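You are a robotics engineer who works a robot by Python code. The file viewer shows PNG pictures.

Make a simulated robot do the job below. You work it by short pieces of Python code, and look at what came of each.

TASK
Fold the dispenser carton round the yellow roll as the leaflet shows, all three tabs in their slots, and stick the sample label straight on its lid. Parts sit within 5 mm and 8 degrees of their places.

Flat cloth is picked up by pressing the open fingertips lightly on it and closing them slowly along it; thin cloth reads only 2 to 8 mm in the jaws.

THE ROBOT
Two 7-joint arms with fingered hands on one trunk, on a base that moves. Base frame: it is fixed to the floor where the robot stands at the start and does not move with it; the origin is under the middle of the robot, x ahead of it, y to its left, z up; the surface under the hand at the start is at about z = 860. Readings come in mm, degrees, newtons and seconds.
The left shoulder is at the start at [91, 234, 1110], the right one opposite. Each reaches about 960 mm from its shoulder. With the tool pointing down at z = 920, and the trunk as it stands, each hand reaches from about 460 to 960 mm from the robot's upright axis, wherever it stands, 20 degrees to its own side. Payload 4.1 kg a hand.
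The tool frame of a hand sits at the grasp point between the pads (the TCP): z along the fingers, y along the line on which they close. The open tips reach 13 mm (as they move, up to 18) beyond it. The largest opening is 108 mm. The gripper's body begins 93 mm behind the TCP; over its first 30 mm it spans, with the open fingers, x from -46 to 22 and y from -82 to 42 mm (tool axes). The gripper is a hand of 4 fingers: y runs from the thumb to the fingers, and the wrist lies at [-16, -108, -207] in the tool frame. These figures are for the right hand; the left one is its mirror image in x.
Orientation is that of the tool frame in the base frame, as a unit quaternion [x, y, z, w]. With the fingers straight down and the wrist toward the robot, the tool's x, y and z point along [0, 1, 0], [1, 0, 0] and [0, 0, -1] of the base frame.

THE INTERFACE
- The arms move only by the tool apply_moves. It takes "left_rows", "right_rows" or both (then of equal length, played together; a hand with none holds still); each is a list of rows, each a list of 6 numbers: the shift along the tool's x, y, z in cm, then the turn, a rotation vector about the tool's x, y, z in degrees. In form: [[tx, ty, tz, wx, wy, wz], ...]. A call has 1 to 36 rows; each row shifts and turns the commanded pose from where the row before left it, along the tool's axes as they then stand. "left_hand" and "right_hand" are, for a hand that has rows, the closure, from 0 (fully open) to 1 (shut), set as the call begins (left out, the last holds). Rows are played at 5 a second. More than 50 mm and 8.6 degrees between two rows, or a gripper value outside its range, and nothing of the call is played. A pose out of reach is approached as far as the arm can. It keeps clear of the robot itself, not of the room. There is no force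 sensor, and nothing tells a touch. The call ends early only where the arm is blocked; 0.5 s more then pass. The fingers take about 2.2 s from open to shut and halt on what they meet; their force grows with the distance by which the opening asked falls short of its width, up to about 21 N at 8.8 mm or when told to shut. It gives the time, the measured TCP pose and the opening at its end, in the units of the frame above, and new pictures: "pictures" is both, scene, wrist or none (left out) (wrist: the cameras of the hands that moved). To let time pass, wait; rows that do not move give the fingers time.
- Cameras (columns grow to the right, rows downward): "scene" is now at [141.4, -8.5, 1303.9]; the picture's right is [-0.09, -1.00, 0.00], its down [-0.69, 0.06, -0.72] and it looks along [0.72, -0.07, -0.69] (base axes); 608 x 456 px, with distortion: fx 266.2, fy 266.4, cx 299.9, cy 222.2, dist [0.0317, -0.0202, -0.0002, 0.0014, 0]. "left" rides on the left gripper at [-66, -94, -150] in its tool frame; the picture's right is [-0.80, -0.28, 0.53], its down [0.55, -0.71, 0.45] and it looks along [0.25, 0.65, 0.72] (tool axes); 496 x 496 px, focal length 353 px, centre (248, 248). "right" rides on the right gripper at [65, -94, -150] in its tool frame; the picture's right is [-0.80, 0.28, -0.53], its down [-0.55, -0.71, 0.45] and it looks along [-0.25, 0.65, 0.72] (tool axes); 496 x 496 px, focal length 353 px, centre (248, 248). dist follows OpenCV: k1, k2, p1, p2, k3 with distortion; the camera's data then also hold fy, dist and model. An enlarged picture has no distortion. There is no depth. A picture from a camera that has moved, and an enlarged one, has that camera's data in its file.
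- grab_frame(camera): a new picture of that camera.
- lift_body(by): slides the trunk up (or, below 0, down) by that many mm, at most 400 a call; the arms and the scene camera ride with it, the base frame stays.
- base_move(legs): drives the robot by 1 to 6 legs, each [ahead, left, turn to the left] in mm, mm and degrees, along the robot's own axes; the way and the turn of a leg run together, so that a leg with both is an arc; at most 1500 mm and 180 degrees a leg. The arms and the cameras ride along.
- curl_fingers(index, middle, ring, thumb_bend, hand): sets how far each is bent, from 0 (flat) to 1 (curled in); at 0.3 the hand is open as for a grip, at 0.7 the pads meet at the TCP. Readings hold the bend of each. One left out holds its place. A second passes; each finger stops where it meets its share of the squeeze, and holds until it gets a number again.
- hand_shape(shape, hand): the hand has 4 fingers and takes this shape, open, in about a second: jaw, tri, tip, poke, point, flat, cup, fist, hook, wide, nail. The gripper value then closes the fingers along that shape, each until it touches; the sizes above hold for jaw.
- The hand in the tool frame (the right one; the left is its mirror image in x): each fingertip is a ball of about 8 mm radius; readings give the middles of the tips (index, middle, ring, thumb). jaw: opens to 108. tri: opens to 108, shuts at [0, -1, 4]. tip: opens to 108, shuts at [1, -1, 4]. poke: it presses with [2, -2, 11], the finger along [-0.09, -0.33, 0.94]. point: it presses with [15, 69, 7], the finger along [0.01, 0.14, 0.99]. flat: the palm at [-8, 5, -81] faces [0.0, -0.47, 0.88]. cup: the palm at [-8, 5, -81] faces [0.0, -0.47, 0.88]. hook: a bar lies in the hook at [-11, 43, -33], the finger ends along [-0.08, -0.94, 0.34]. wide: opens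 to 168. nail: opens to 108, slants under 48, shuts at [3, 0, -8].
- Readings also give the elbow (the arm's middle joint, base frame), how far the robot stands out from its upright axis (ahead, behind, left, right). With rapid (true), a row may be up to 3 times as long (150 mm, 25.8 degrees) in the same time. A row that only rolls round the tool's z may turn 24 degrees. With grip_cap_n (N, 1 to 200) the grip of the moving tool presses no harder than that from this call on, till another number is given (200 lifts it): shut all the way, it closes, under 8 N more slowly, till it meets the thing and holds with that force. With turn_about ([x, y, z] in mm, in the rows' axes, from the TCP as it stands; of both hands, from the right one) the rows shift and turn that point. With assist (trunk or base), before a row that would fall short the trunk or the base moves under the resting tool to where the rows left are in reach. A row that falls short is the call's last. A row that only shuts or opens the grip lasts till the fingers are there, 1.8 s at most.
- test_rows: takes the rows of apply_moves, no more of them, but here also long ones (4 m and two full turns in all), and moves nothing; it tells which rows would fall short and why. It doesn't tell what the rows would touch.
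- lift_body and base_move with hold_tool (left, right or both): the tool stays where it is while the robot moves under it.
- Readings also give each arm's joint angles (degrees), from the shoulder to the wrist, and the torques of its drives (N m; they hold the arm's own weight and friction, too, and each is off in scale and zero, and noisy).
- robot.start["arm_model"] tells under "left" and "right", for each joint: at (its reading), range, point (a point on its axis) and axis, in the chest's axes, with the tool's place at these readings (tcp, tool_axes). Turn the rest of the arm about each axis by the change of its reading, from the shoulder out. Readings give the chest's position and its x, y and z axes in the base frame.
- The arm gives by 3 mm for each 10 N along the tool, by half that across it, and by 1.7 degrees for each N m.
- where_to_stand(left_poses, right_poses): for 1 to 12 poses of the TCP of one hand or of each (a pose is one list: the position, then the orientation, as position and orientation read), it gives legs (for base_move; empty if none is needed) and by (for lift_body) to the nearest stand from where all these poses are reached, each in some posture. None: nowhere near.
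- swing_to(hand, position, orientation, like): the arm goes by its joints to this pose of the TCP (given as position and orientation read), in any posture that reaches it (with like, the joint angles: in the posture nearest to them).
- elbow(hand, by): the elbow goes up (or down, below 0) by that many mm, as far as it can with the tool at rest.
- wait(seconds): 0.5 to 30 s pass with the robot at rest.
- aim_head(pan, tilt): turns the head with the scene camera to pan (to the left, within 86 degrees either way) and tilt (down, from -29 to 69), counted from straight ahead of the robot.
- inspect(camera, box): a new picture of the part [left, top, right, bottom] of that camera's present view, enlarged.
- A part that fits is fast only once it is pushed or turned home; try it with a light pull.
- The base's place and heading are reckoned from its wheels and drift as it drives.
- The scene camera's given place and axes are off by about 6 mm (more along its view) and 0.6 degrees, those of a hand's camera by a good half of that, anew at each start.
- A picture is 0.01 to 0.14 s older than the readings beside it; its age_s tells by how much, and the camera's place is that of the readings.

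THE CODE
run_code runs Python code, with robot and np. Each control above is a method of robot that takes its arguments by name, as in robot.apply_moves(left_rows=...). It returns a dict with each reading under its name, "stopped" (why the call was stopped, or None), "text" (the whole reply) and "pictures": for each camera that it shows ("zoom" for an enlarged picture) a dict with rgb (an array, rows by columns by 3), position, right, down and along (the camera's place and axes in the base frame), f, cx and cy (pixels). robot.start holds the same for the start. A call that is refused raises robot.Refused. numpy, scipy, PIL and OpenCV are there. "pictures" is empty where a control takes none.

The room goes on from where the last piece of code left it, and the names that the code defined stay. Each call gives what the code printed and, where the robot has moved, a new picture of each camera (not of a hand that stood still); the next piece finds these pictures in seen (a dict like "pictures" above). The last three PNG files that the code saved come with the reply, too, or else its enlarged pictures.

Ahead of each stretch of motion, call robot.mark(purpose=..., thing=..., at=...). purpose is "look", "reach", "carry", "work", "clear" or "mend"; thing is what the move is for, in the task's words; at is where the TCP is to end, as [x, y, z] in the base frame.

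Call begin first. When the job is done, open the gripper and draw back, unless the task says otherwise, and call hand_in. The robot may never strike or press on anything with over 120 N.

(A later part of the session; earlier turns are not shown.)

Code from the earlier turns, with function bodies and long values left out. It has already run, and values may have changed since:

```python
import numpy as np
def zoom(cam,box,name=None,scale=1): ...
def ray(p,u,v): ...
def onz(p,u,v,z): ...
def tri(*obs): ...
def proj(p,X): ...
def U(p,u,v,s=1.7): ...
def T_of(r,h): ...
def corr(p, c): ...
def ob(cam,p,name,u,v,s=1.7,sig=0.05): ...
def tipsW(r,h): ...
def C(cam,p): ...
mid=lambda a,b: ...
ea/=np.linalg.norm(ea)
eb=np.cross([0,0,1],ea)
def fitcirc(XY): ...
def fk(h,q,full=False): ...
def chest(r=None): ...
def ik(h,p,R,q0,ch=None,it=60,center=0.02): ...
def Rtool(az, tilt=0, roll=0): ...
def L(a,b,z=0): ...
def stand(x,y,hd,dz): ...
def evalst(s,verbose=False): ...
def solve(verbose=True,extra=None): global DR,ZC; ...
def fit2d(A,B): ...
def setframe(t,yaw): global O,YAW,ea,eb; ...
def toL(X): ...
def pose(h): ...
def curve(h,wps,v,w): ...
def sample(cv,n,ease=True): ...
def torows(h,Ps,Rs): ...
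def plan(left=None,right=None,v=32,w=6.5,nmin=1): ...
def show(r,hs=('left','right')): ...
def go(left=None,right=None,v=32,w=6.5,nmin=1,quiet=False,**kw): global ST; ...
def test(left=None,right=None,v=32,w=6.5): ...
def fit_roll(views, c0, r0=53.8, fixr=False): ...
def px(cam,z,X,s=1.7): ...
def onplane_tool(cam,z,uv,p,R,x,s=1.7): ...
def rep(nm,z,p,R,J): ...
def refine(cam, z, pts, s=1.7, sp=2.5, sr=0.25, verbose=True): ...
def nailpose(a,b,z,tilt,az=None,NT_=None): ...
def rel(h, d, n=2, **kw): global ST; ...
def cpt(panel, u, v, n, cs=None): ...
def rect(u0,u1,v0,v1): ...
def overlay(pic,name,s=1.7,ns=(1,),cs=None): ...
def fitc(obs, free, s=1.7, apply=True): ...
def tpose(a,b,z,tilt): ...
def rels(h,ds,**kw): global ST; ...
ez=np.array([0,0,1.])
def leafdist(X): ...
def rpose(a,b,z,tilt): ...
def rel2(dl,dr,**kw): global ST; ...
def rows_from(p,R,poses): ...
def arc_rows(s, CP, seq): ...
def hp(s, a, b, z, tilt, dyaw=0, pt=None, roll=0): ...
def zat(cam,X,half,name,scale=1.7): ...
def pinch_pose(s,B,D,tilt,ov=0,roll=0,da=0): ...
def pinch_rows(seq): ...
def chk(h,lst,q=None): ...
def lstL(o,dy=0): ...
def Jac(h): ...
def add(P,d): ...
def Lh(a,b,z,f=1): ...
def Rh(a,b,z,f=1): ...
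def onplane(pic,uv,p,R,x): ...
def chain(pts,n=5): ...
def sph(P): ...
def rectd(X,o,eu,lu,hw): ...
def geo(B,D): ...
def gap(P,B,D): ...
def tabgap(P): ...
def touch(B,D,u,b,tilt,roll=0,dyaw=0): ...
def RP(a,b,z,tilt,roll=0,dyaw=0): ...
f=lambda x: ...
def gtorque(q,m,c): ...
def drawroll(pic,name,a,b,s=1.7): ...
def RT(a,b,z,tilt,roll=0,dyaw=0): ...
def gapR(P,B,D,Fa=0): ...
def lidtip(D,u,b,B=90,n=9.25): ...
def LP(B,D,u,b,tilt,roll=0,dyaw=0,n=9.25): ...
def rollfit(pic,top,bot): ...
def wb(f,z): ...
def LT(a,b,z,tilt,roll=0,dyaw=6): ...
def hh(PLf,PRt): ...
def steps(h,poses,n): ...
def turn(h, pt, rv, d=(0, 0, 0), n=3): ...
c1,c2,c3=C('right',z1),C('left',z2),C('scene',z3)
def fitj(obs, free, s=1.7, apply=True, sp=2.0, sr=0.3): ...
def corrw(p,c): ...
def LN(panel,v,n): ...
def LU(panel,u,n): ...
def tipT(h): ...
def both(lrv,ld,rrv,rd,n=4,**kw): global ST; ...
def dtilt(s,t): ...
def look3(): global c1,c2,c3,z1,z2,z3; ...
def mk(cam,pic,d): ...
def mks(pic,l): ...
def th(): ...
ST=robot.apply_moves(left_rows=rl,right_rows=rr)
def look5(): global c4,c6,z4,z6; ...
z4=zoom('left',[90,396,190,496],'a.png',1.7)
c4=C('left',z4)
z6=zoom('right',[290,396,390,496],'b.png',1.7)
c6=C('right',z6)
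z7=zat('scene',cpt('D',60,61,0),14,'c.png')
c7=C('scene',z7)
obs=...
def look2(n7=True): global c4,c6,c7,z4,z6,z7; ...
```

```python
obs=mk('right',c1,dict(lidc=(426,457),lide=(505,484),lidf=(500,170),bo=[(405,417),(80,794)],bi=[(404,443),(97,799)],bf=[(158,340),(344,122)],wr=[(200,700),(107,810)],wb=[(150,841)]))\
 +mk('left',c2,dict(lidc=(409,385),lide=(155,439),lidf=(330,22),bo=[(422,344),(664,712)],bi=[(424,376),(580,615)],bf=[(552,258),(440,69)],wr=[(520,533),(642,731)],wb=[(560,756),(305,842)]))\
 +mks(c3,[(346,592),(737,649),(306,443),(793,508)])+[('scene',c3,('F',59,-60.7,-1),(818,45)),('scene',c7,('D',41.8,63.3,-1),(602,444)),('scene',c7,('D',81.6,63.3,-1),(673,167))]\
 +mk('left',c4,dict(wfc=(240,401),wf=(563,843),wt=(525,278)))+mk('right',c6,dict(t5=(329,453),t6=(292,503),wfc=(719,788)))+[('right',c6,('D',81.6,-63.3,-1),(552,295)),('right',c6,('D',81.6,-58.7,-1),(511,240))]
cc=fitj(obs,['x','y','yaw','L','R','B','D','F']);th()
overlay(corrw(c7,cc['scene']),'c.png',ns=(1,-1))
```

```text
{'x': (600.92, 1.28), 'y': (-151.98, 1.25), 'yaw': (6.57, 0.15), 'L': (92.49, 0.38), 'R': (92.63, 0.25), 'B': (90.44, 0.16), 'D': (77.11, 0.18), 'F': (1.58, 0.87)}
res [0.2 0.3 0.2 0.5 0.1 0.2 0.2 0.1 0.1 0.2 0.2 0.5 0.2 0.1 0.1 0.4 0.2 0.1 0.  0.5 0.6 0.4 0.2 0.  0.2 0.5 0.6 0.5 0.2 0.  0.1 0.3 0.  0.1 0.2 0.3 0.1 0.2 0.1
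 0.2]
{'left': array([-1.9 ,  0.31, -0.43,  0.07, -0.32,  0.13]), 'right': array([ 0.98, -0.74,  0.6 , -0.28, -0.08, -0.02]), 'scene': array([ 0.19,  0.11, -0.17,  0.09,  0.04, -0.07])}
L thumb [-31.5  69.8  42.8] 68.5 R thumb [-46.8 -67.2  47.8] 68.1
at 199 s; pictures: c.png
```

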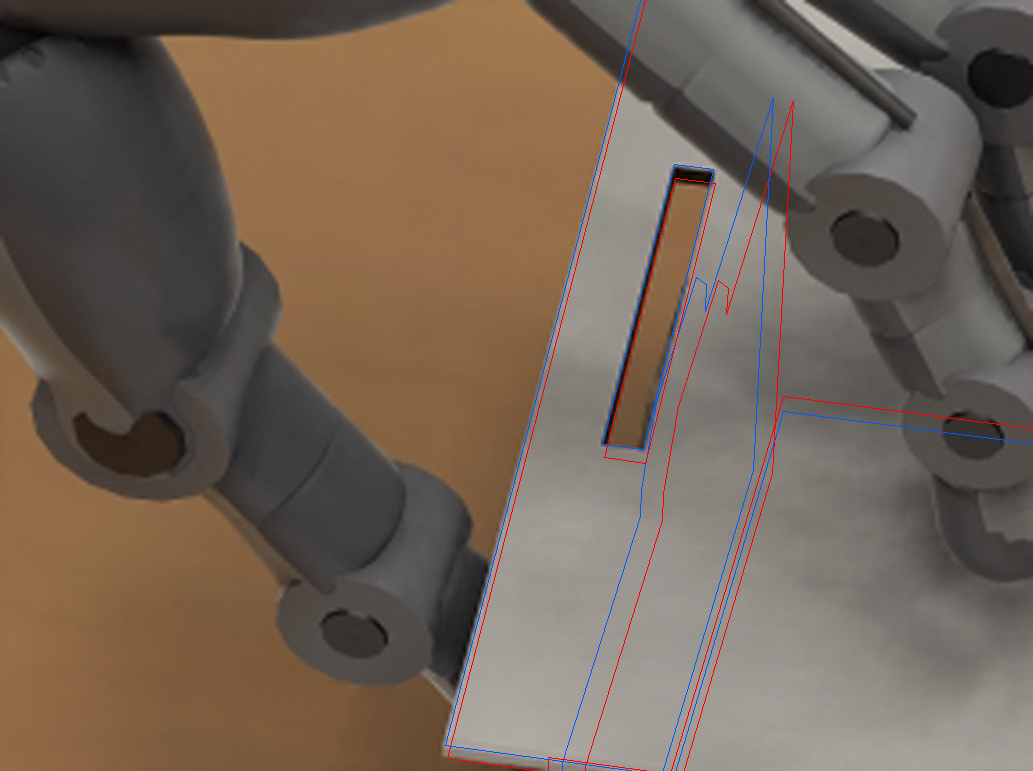

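```python
rel2([0.5*eb]*3,[-0.85*eb]*3);th()
z1=zoom('right',[90,256,330,496],'a.png',1.7);c1=C('right',z1)
z6=zoom('right',[290,396,390,496],'b.png',1.7);c6=C('right',z6)
z7=zat('scene',cpt('D',60,61,0),14,'c.png');c7=C('scene',z7)
```

```text
t 200.3 stopped: None
left [ 564.5 -118.5  937.7] L [-32.35  37.43  76.4 ] open 54.7 fingers q [57.8, 18.3, -27.8, 56.2, 115.8, -79.7, -71.8] elbow [205.3, 89.9, 1046.0]
   tips L [[-40.0, 17.7, 87.0], [-20.1, 19.0, 86.1], [0.6, 24.9, 86.4], [-31.5, 72.3, 43.4]] tool [[-9.3, 21.2, 4.8], [10.6, 21.3, 4.2], [31.5, 18.7, -0.3], [4.9, -47.7, 2.6]]
right [ 550.4 -190.6  947.6] L [-54.61 -32.58  86.3 ] open 58.6 fingers q [26.2, 40.1, -18.9, 104.8, 106.9, -45.8, -57.3] elbow [339.6, -663.2, 962.0]
   tips L [[-66.6, -81.5, 123.0], [-50.2, -72.9, 118.8], [-32.2, -82.7, 123.6], [-48.7, -69.0, 53.6]] tool [[6.8, -6.3, -61.6], [-8.8, -4.2, -51.1], [-27.5, -8.2, -59.8], [-4.1, -49.0, -3.7]]
L thumb [-31.5  72.3  43.4] 68.4 R thumb [-48.7 -69.   53.6] 67.9
at 200 s; pictures: scene, right, a.png, b.png, c.png
```

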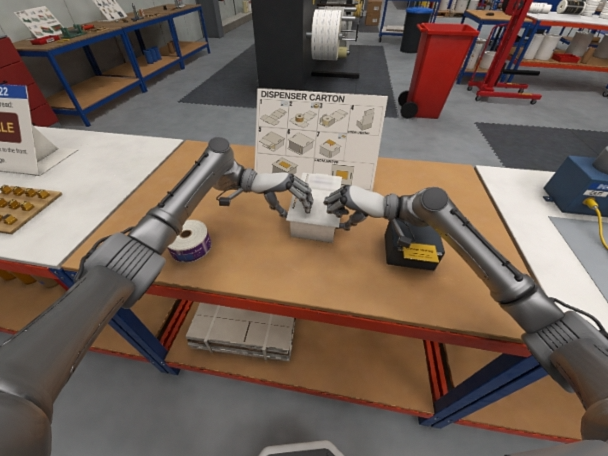

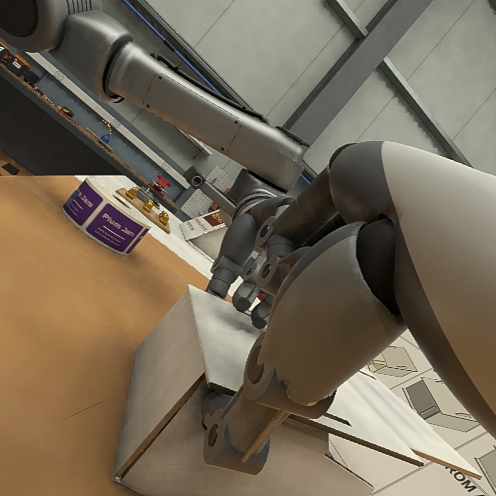

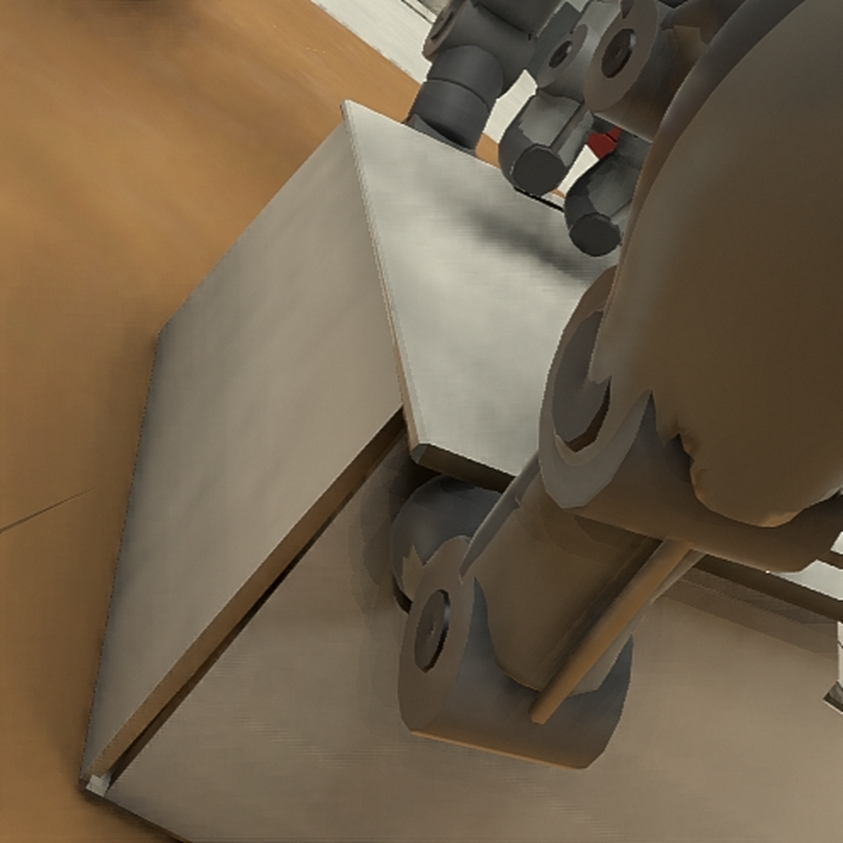

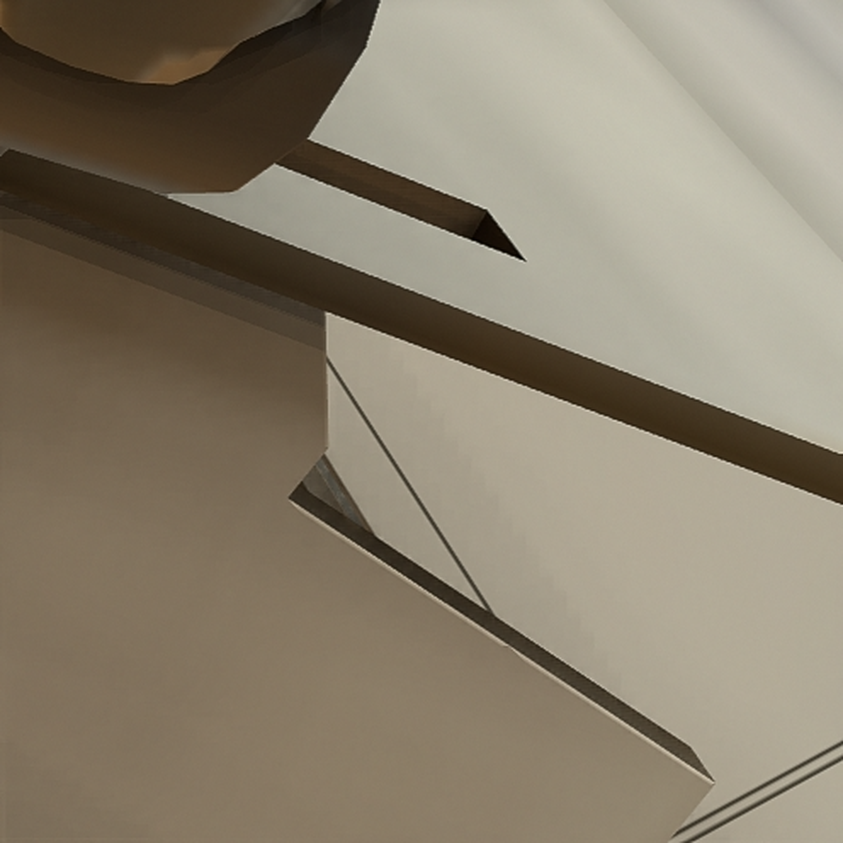

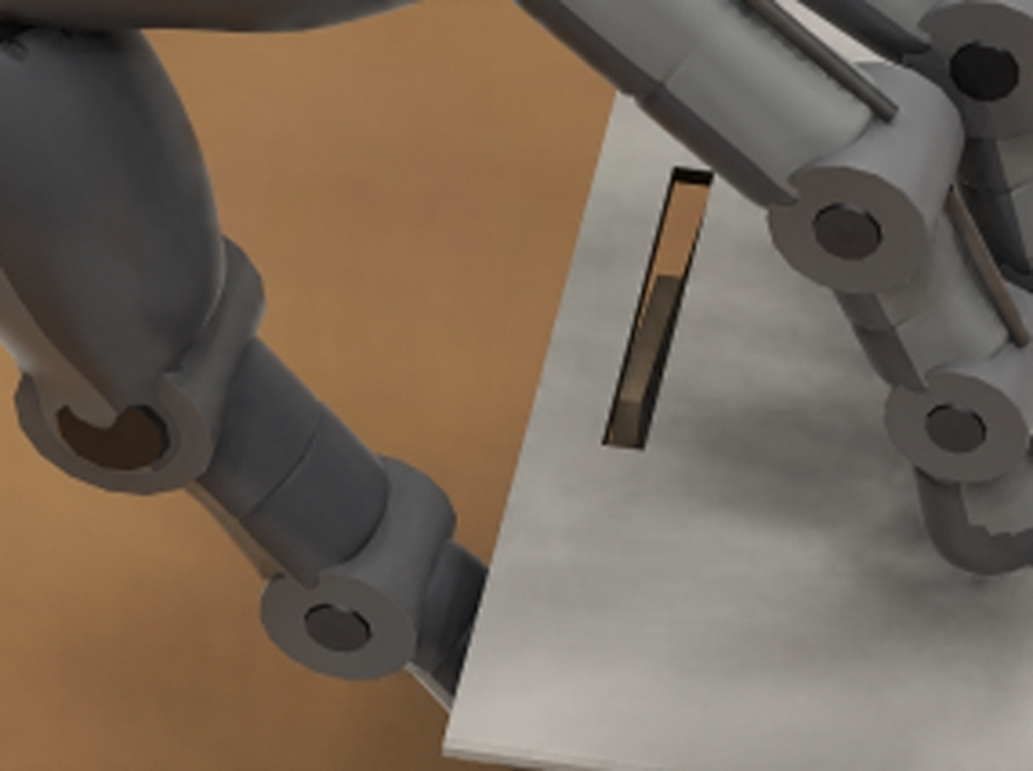

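```python
obs=mk('right',c1,dict(lidc=(425,443),lide=(514,476),lidf=(500,170),bo=[(402,405),(84,772)],bi=[(403,428),(99,778)],bf=[(160,334),(343,120)],wr=[(200,686),(110,788),(330,530)],wb=[(188,841)]))\
 +[('scene',c7,('D',41.8,63.3,-1),(602,444)),('scene',c7,('D',81.6,63.3,-1),(673,167)),('scene',c7,('D',0,71.9,-1),(443,745)),('scene',c7,('L',70.7,11,-1),(657,275)),('scene',c7,('L',70.7,-11,-1),(621,402)),('scene',c7,('L',70.7,-11,1),(641,404))]\
 +mk('right',c6,dict(t5=(327,449),t6=(288,497),wfc=(714,782)))+[('right',c6,('D',81.6,-63.3,-1),(526,262)),('right',c6,('D',81.6,-58.7,-1),(486,209))]
cc=fitj(obs,['x','y','yaw','L','R','B','D']);th()
overlay(corrw(c7,cc['scene']),'c.png',ns=(1,-1));overlay(corrw(c1,cc['right']),'a.png',ns=(1,-1))
print(ST['right_bend'],ST['left_bend'])
```

```text
{'x': (600.13, 1.75), 'y': (-151.52, 1.56), 'yaw': (6.46, 0.25), 'L': (89.19, 0.32), 'R': (89.97, 0.28), 'B': (90.81, 0.2), 'D': (76.85, 0.19)}
res [0.1 0.2 0.1 0.3 0.1 0.  0.3 0.2 0.  0.2 0.3 0.1 0.7 0.2 0.1 0.1 0.3 0.3 0.1 0.3 0.1 0.1 0.1 0.2]
{'right': array([ 0.36, -0.66,  0.82, -0.04, -0.1 ,  0.05]), 'scene': array([-0.09,  0.16,  0.02,  0.04,  0.01,  0.01])}
L thumb [-30.9  71.7  43.4] 70.8 R thumb [-47.8 -69.6  53.6] 70.3
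[1.0, 0.93, 0.95, 0.09] [0.6, 0.6, 0.63, 0.45]
at 200 s; pictures: c.png, a.png
```

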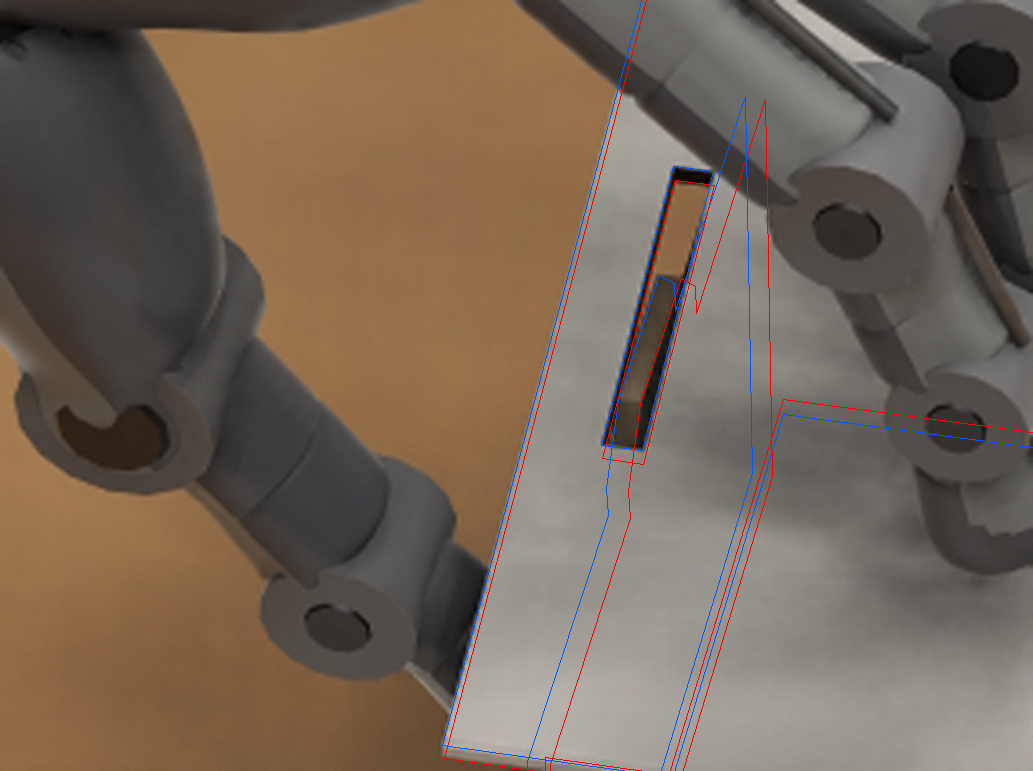

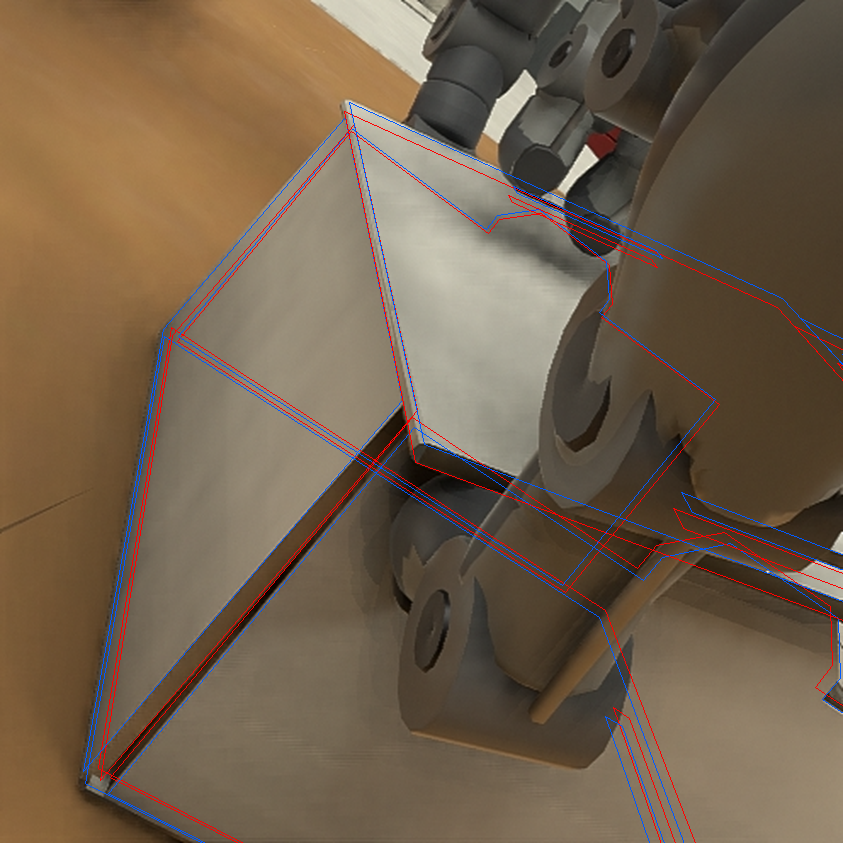

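```python
robot.mark(purpose='work',thing='lid of the carton (side tabs through its slots)',at=[float(x) for x in pose('left')[0]])
ST=robot.curl_fingers(ring=0.72,hand='left');show(ST);th();print(ST['left_bend'],ST['right_bend'])
z1=zoom('right',[90,256,330,496],'a.png',1.7);c1=C('right',z1)
z6=zoom('right',[290,396,390,496],'b.png',1.7);c6=C('right',z6)
z7=zat('scene',cpt('D',60,61,0),14,'c.png');c7=C('scene',z7)
```

```text
t 201.2 stopped: None
left [ 564.9 -118.5  938.7] L [-31.3   36.77  77.4 ] open 54.5 fingers q [57.8, 18.4, -27.7, 56.2, 115.9, -79.7, -71.9] elbow [202.5, 91.9, 1046.8]
   tips L [[-39.0, 17.1, 88.0], [-19.1, 18.3, 87.2], [-2.2, 26.6, 85.7], [-30.0, 71.5, 44.6]] tool [[-9.3, 21.2, 4.8], [10.6, 21.3, 4.2], [27.9, 15.5, -0.4], [5.2, -47.4, 2.5]]
right [ 550.3 -190.4  947.3] L [-53.89 -33.03  86.  ] open 57.8 fingers q [26.2, 40.0, -18.9, 104.7, 107.0, -45.8, -57.4] elbow [339.6, -663.2, 962.0]
   tips L [[-65.8, -82.0, 122.7], [-49.4, -73.4, 118.5], [-31.4, -83.1, 123.3], [-47.0, -70.7, 54.0]] tool [[6.8, -6.3, -61.6], [-8.8, -4.2, -51.1], [-27.5, -8.2, -59.8], [-5.1, -49.4, -5.0]]
L thumb [-30.   71.5  44.6] 70.9 R thumb [-47.  -70.7  54. ] 70.3
[0.6, 0.6, 0.65, 0.44] [1.0, 0.93, 0.95, 0.08]
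at 201 s; pictures: scene, a.png, b.png, c.png
```

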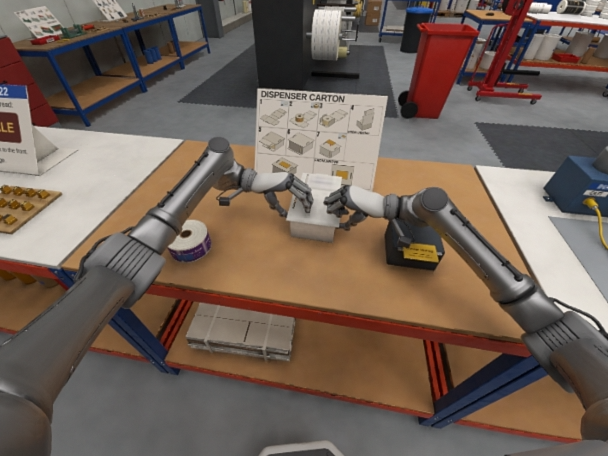

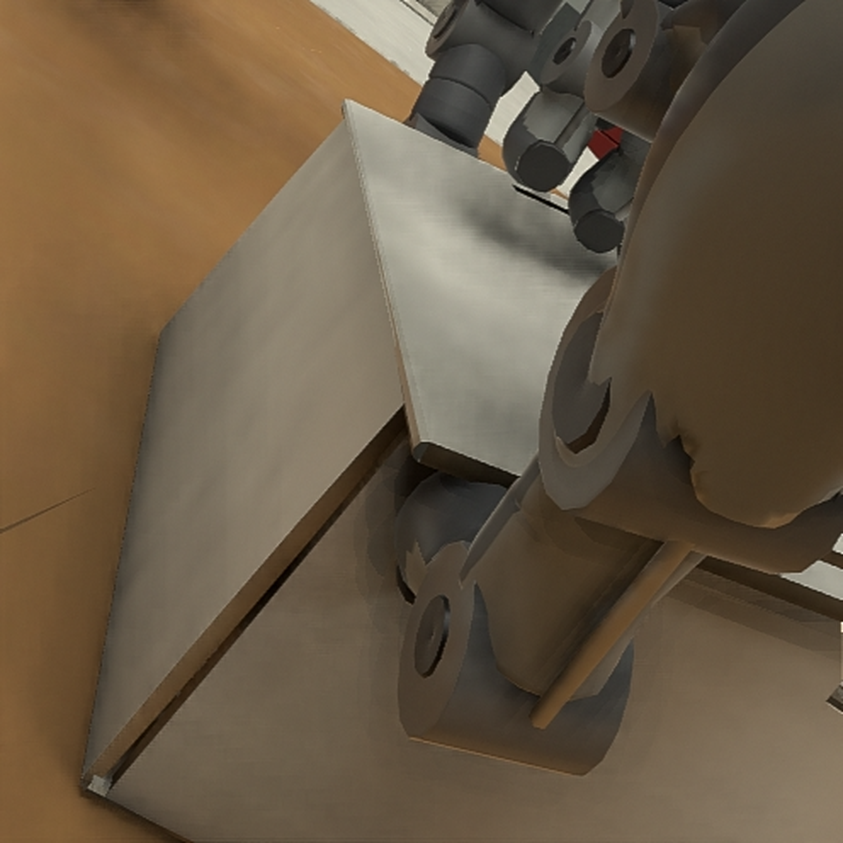

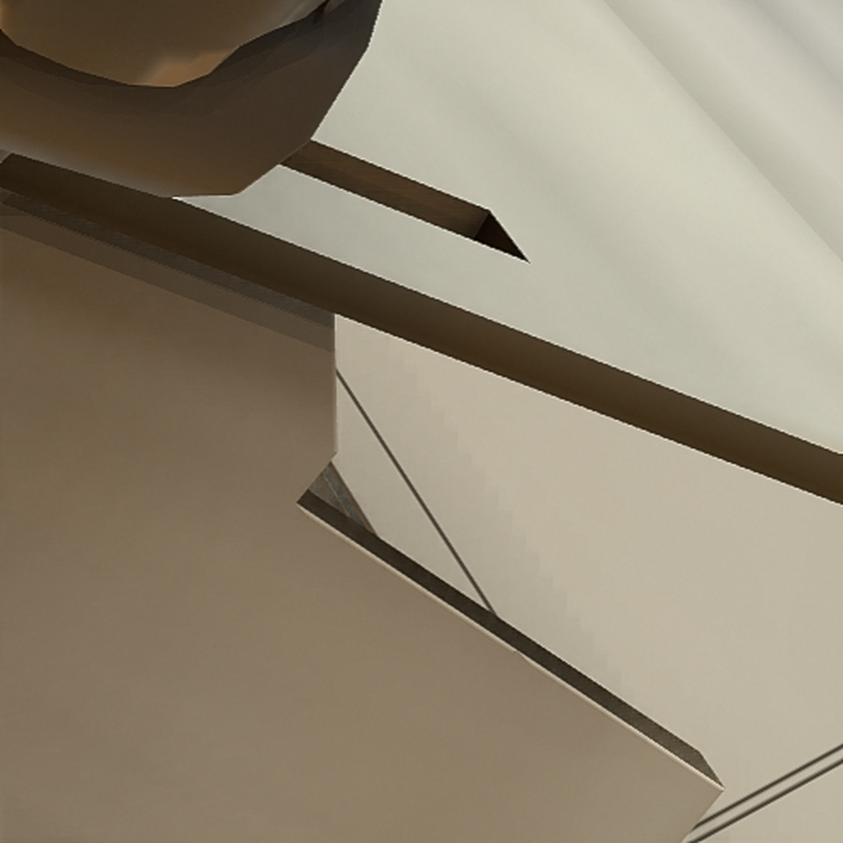

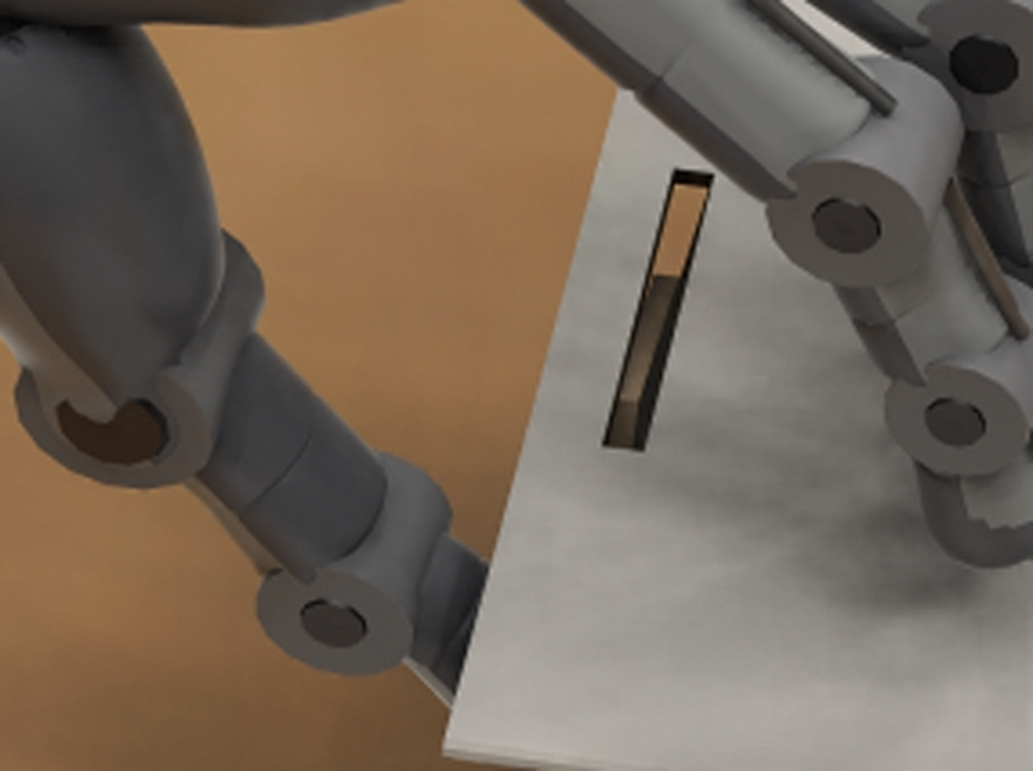

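```python
rel2([-0.26*eb]*5,[0.24*eb]*5);th();print(ST['left_bend'],ST['right_bend'])
z1=zoom('right',[90,256,330,496],'a.png',1.7);c1=C('right',z1)
z6=zoom('right',[290,396,390,496],'b.png',1.7);c6=C('right',z6)
z7=zat('scene',cpt('D',60,61,0),14,'c.png');c7=C('scene',z7)
```

```text
t 202.4 stopped: None
left [ 564.6 -119.9  939.3] L [-31.75  35.41  78.  ] open 55.4 fingers q [57.8, 18.3, -27.8, 56.5, 115.8, -79.5, -71.7] elbow [202.5, 91.9, 1046.8]
   tips L [[-39.3, 15.7, 88.7], [-19.5, 17.1, 87.8], [-2.9, 26.5, 85.7], [-31.1, 70.9, 45.6]] tool [[-9.3, 21.2, 4.8], [10.6, 21.3, 4.2], [27.8, 14.2, -0.6], [4.7, -47.8, 1.6]]
right [ 550.6 -188.8  948. ] L [-53.41 -31.48  86.7 ] open 57.5 fingers q [26.3, 39.9, -19.1, 104.7, 106.8, -45.7, -57.3] elbow [339.6, -663.2, 962.0]
   tips L [[-65.5, -80.4, 123.4], [-49.1, -71.8, 119.2], [-31.1, -81.6, 124.0], [-46.6, -69.1, 54.7]] tool [[6.8, -6.3, -61.6], [-8.8, -4.2, -51.1], [-27.5, -8.2, -59.8], [-5.1, -49.4, -5.0]]
L thumb [-31.1  70.9  45.6] 70.9 R thumb [-46.6 -69.1  54.7] 70.3
[0.6, 0.6, 0.66, 0.43] [1.0, 0.93, 0.95, 0.08]
at 202 s; pictures: scene, a.png, b.png, c.png
```

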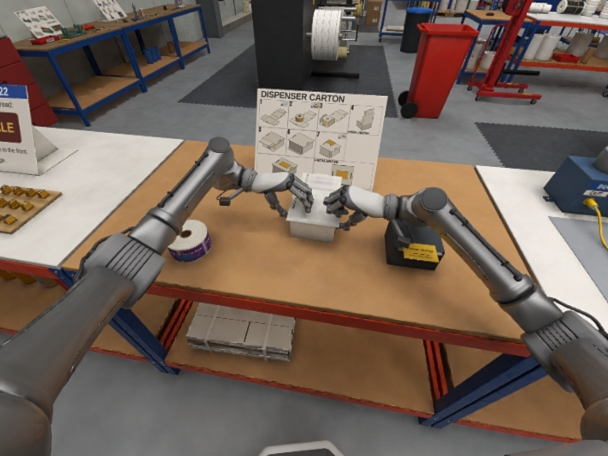

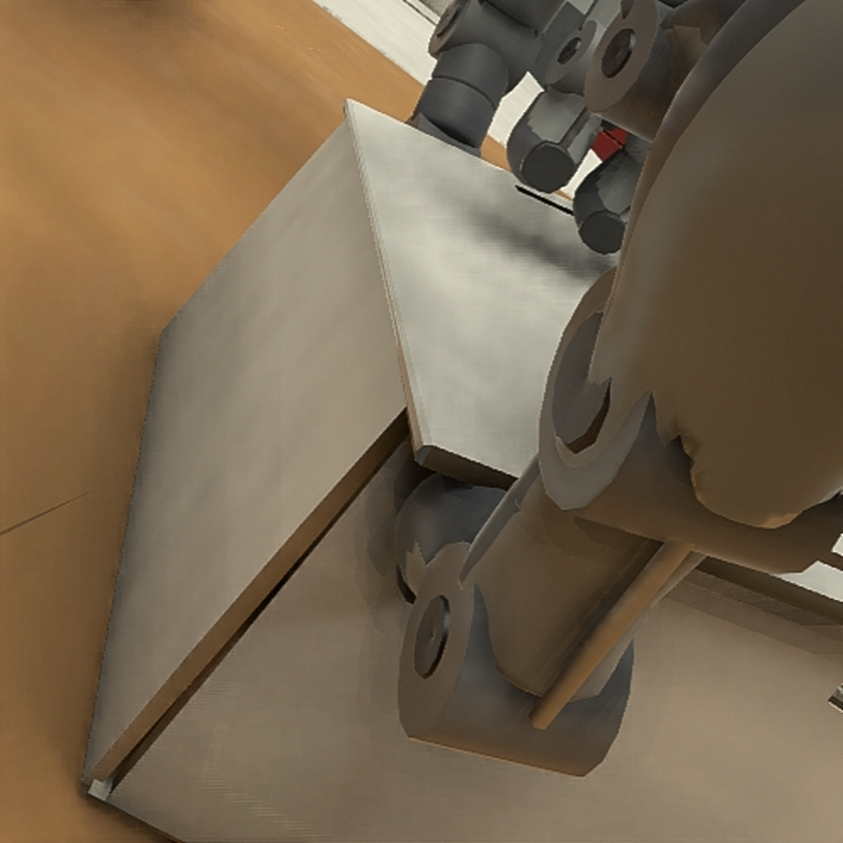

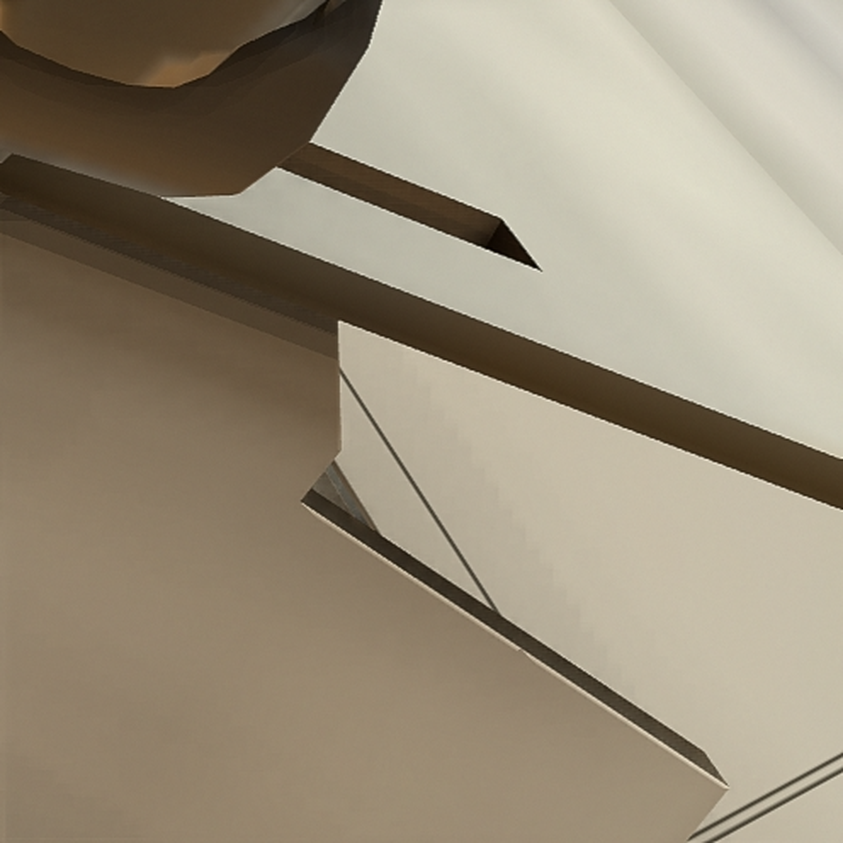

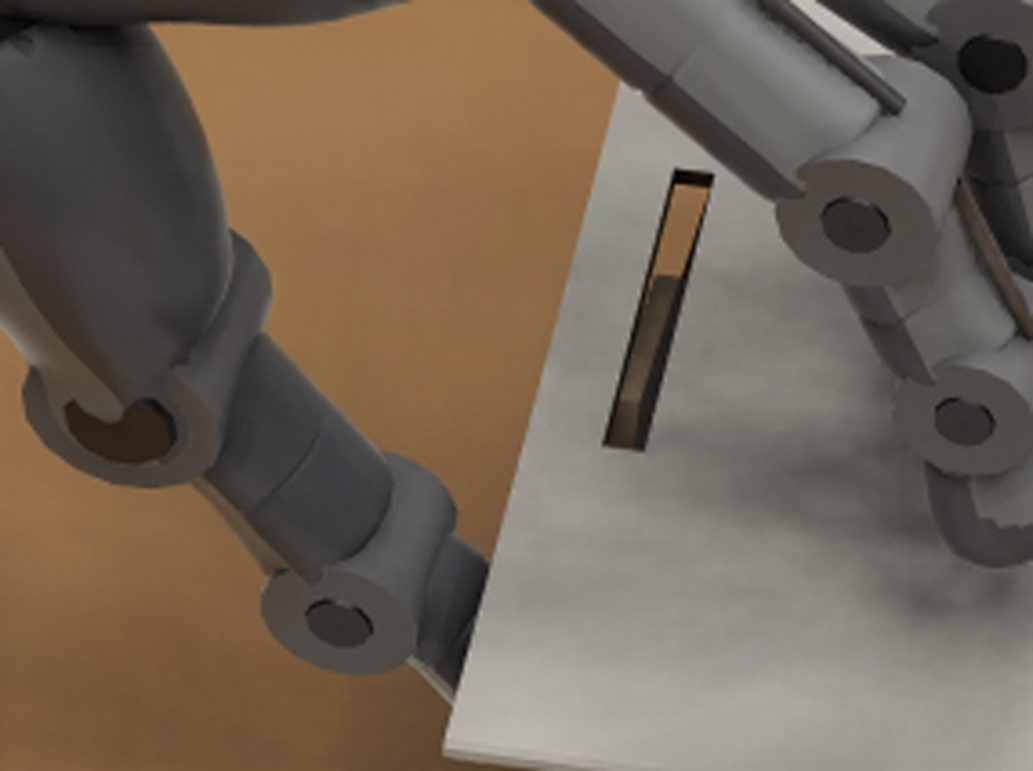

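```python
ring=np.array(ST['left_fingertips'][2],float)
rl,Pl=turn('left',ring,-2.2*ea,n=5)
ST=robot.apply_moves(left_rows=rl);show(ST);th();print(ST['left_bend'],ST['right_bend'])
z1=zoom('right',[90,256,330,496],'a.png',1.7);c1=C('right',z1)
z6=zoom('right',[290,396,390,496],'b.png',1.7);c6=C('right',z6)
z7=zat('scene',cpt('D',60,61,0),14,'c.png');c7=C('scene',z7)
```

```text
t 203.9 stopped: None
left [ 566.1 -119.   937.3] L [-30.16  36.14  76.  ] open 54.8 fingers q [57.6, 17.7, -26.7, 54.7, 116.8, -80.3, -72.8] elbow [205.9, 86.6, 1047.4]
   tips L [[-37.7, 16.8, 87.3], [-17.8, 18.1, 86.3], [-1.2, 27.4, 83.8], [-28.6, 70.0, 42.8]] tool [[-9.3, 21.2, 4.8], [10.6, 21.3, 4.2], [27.8, 14.2, -0.6], [5.7, -47.1, 1.8]]
right [ 551.3 -189.4  947.7] L [-52.78 -32.15  86.4 ] open 57.5 fingers q [26.4, 39.9, -19.1, 104.6, 106.8, -45.8, -57.3] elbow [340.5, -660.5, 963.8]
   tips L [[-64.7, -81.1, 123.0], [-48.4, -72.6, 118.8], [-30.4, -82.3, 123.6], [-46.0, -69.7, 54.3]] tool [[6.8, -6.3, -61.6], [-8.8, -4.2, -51.1], [-27.5, -8.2, -59.8], [-5.1, -49.4, -5.0]]
L thumb [-28.6  70.   42.8] 70.8 R thumb [-46.  -69.7  54.3] 70.3
[0.6, 0.6, 0.66, 0.44] [1.0, 0.93, 0.95, 0.07]
at 204 s; pictures: scene, a.png, b.png, c.png
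```

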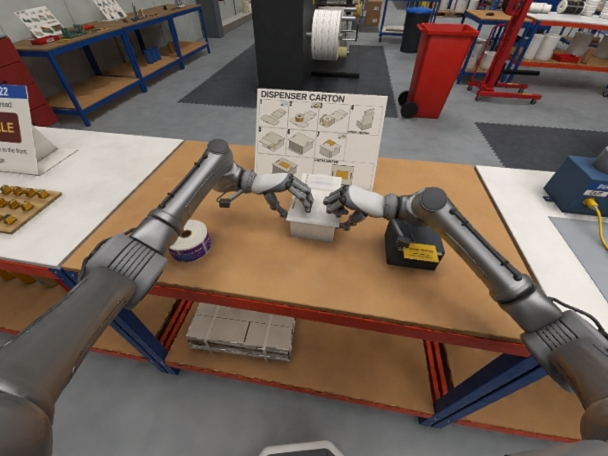

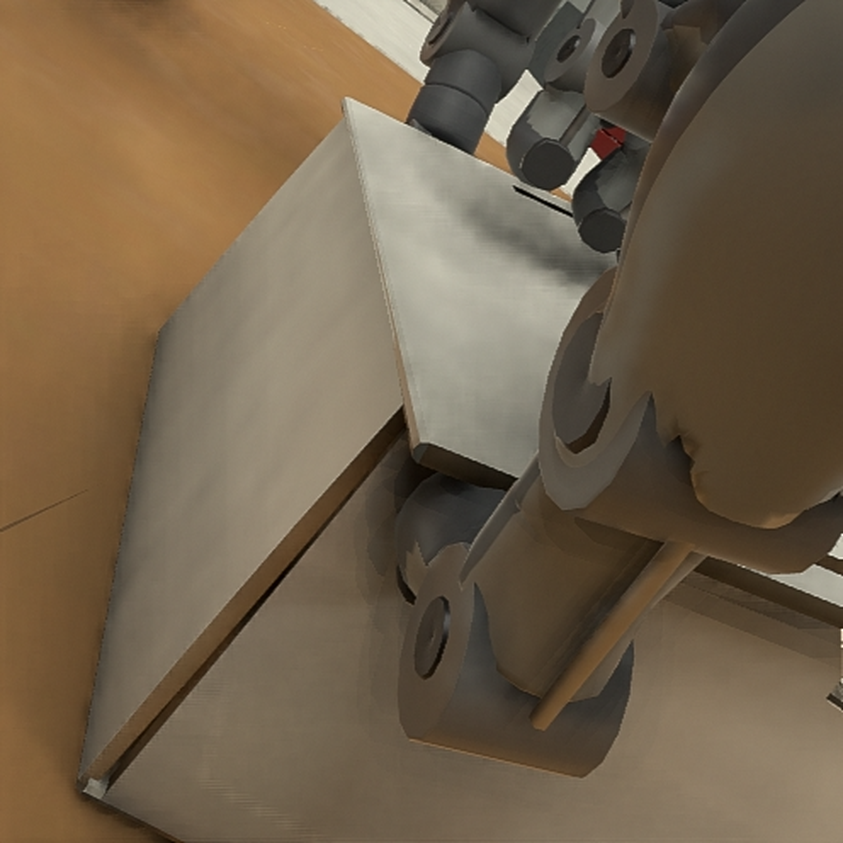

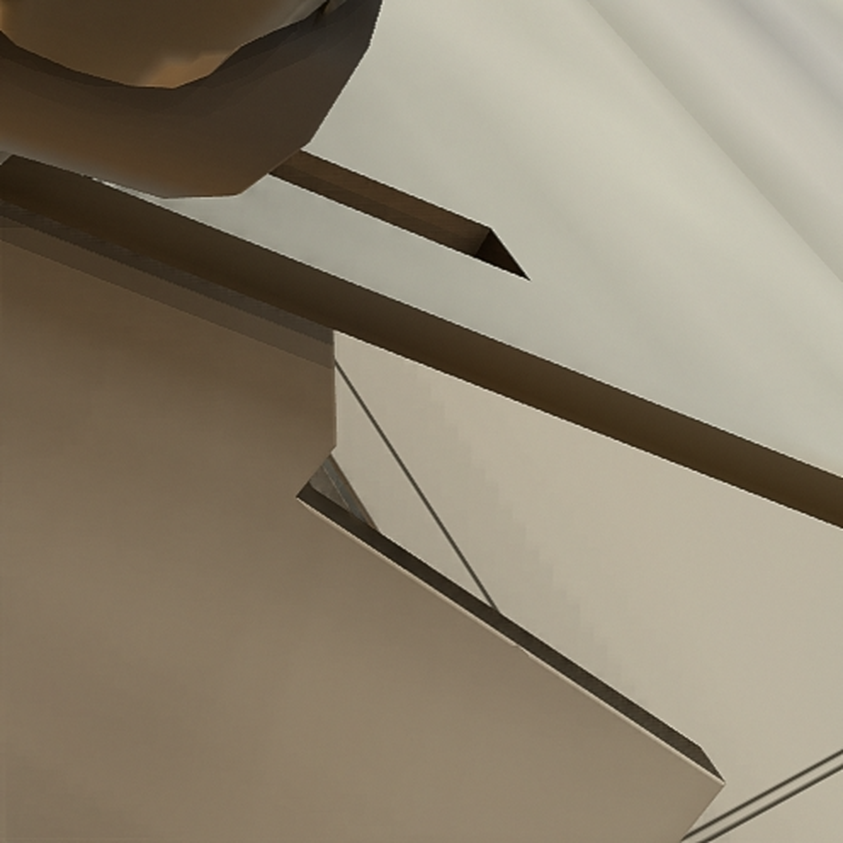

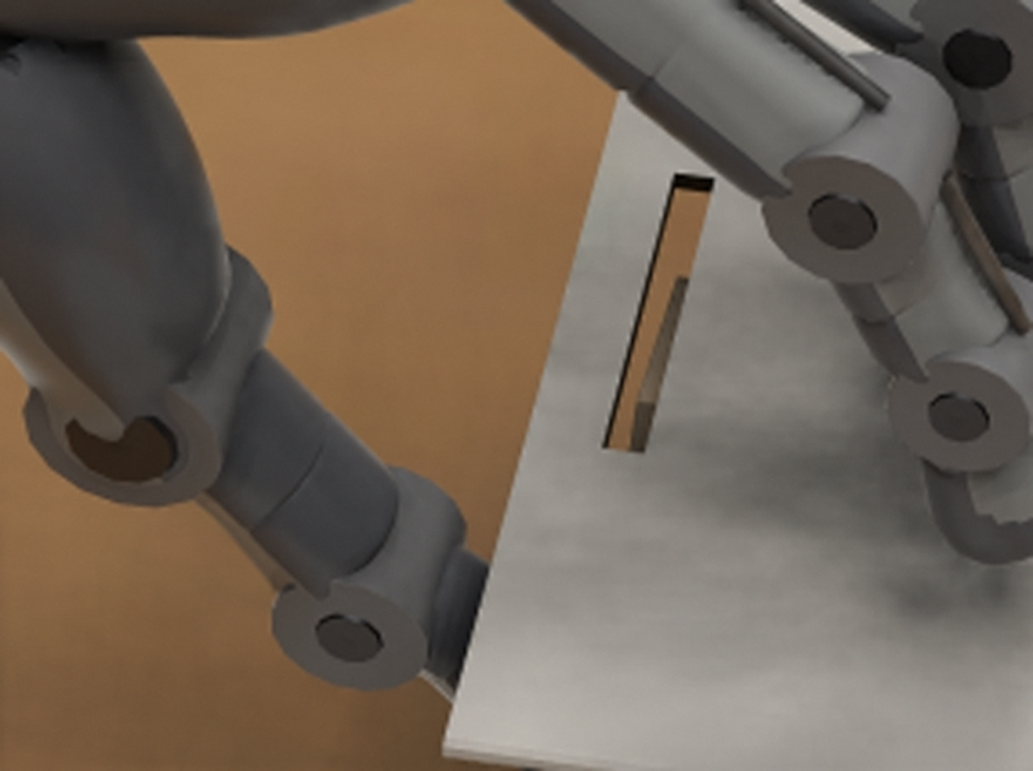

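```python
robot.mark(purpose='work',thing='lid of the carton (side tabs through its slots)',at=[float(x) for x in pose('left')[0]-10*ez])
rel2([-2*ez+0.1*eb+0.3*ea]*5,[-0.9*ez]*5);th();print(ST['left_bend'],ST['right_bend'])
z1=zoom('right',[90,256,330,496],'a.png',1.7);c1=C('right',z1)
z6=zoom('right',[290,396,390,496],'b.png',1.7);c6=C('right',z6)
z3=zat('scene',cpt('D',40,0,0),42,'c.png');c3=C('scene',z3)
```

```text
t 205.2 stopped: None
left [ 566.9 -117.6  929. ] L [-29.21  37.44  67.7 ] open 54.2 fingers q [57.7, 17.0, -26.5, 52.6, 116.4, -80.9, -74.5] elbow [206.1, 84.3, 1048.0]
   tips L [[-36.8, 18.1, 79.0], [-16.9, 19.3, 78.0], [-0.3, 28.6, 75.5], [-27.6, 71.4, 34.6]] tool [[-9.3, 21.2, 4.8], [10.6, 21.3, 4.2], [27.8, 14.2, -0.6], [5.7, -47.1, 1.8]]
right [ 549.9 -189.1  942.6] L [-54.14 -31.69  81.3 ] open 56.8 fingers q [26.2, 39.6, -19.2, 104.2, 106.7, -45.9, -57.9] elbow [340.5, -660.9, 958.8]
   tips L [[-66.0, -80.4, 118.2], [-49.7, -71.9, 114.0], [-31.7, -81.6, 118.8], [-47.2, -68.7, 50.2]] tool [[6.8, -6.3, -61.6], [-8.8, -4.2, -51.1], [-27.5, -8.2, -59.8], [-5.2, -48.3, -5.0]]
L thumb [-27.6  71.4  34.6] 70.7 R thumb [-47.2 -68.7  50.2] 70.3
[0.6, 0.6, 0.66, 0.44] [1.0, 0.93, 0.95, 0.08]
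at 205 s; pictures: scene, right, left, a.png, b.png, c.png
```

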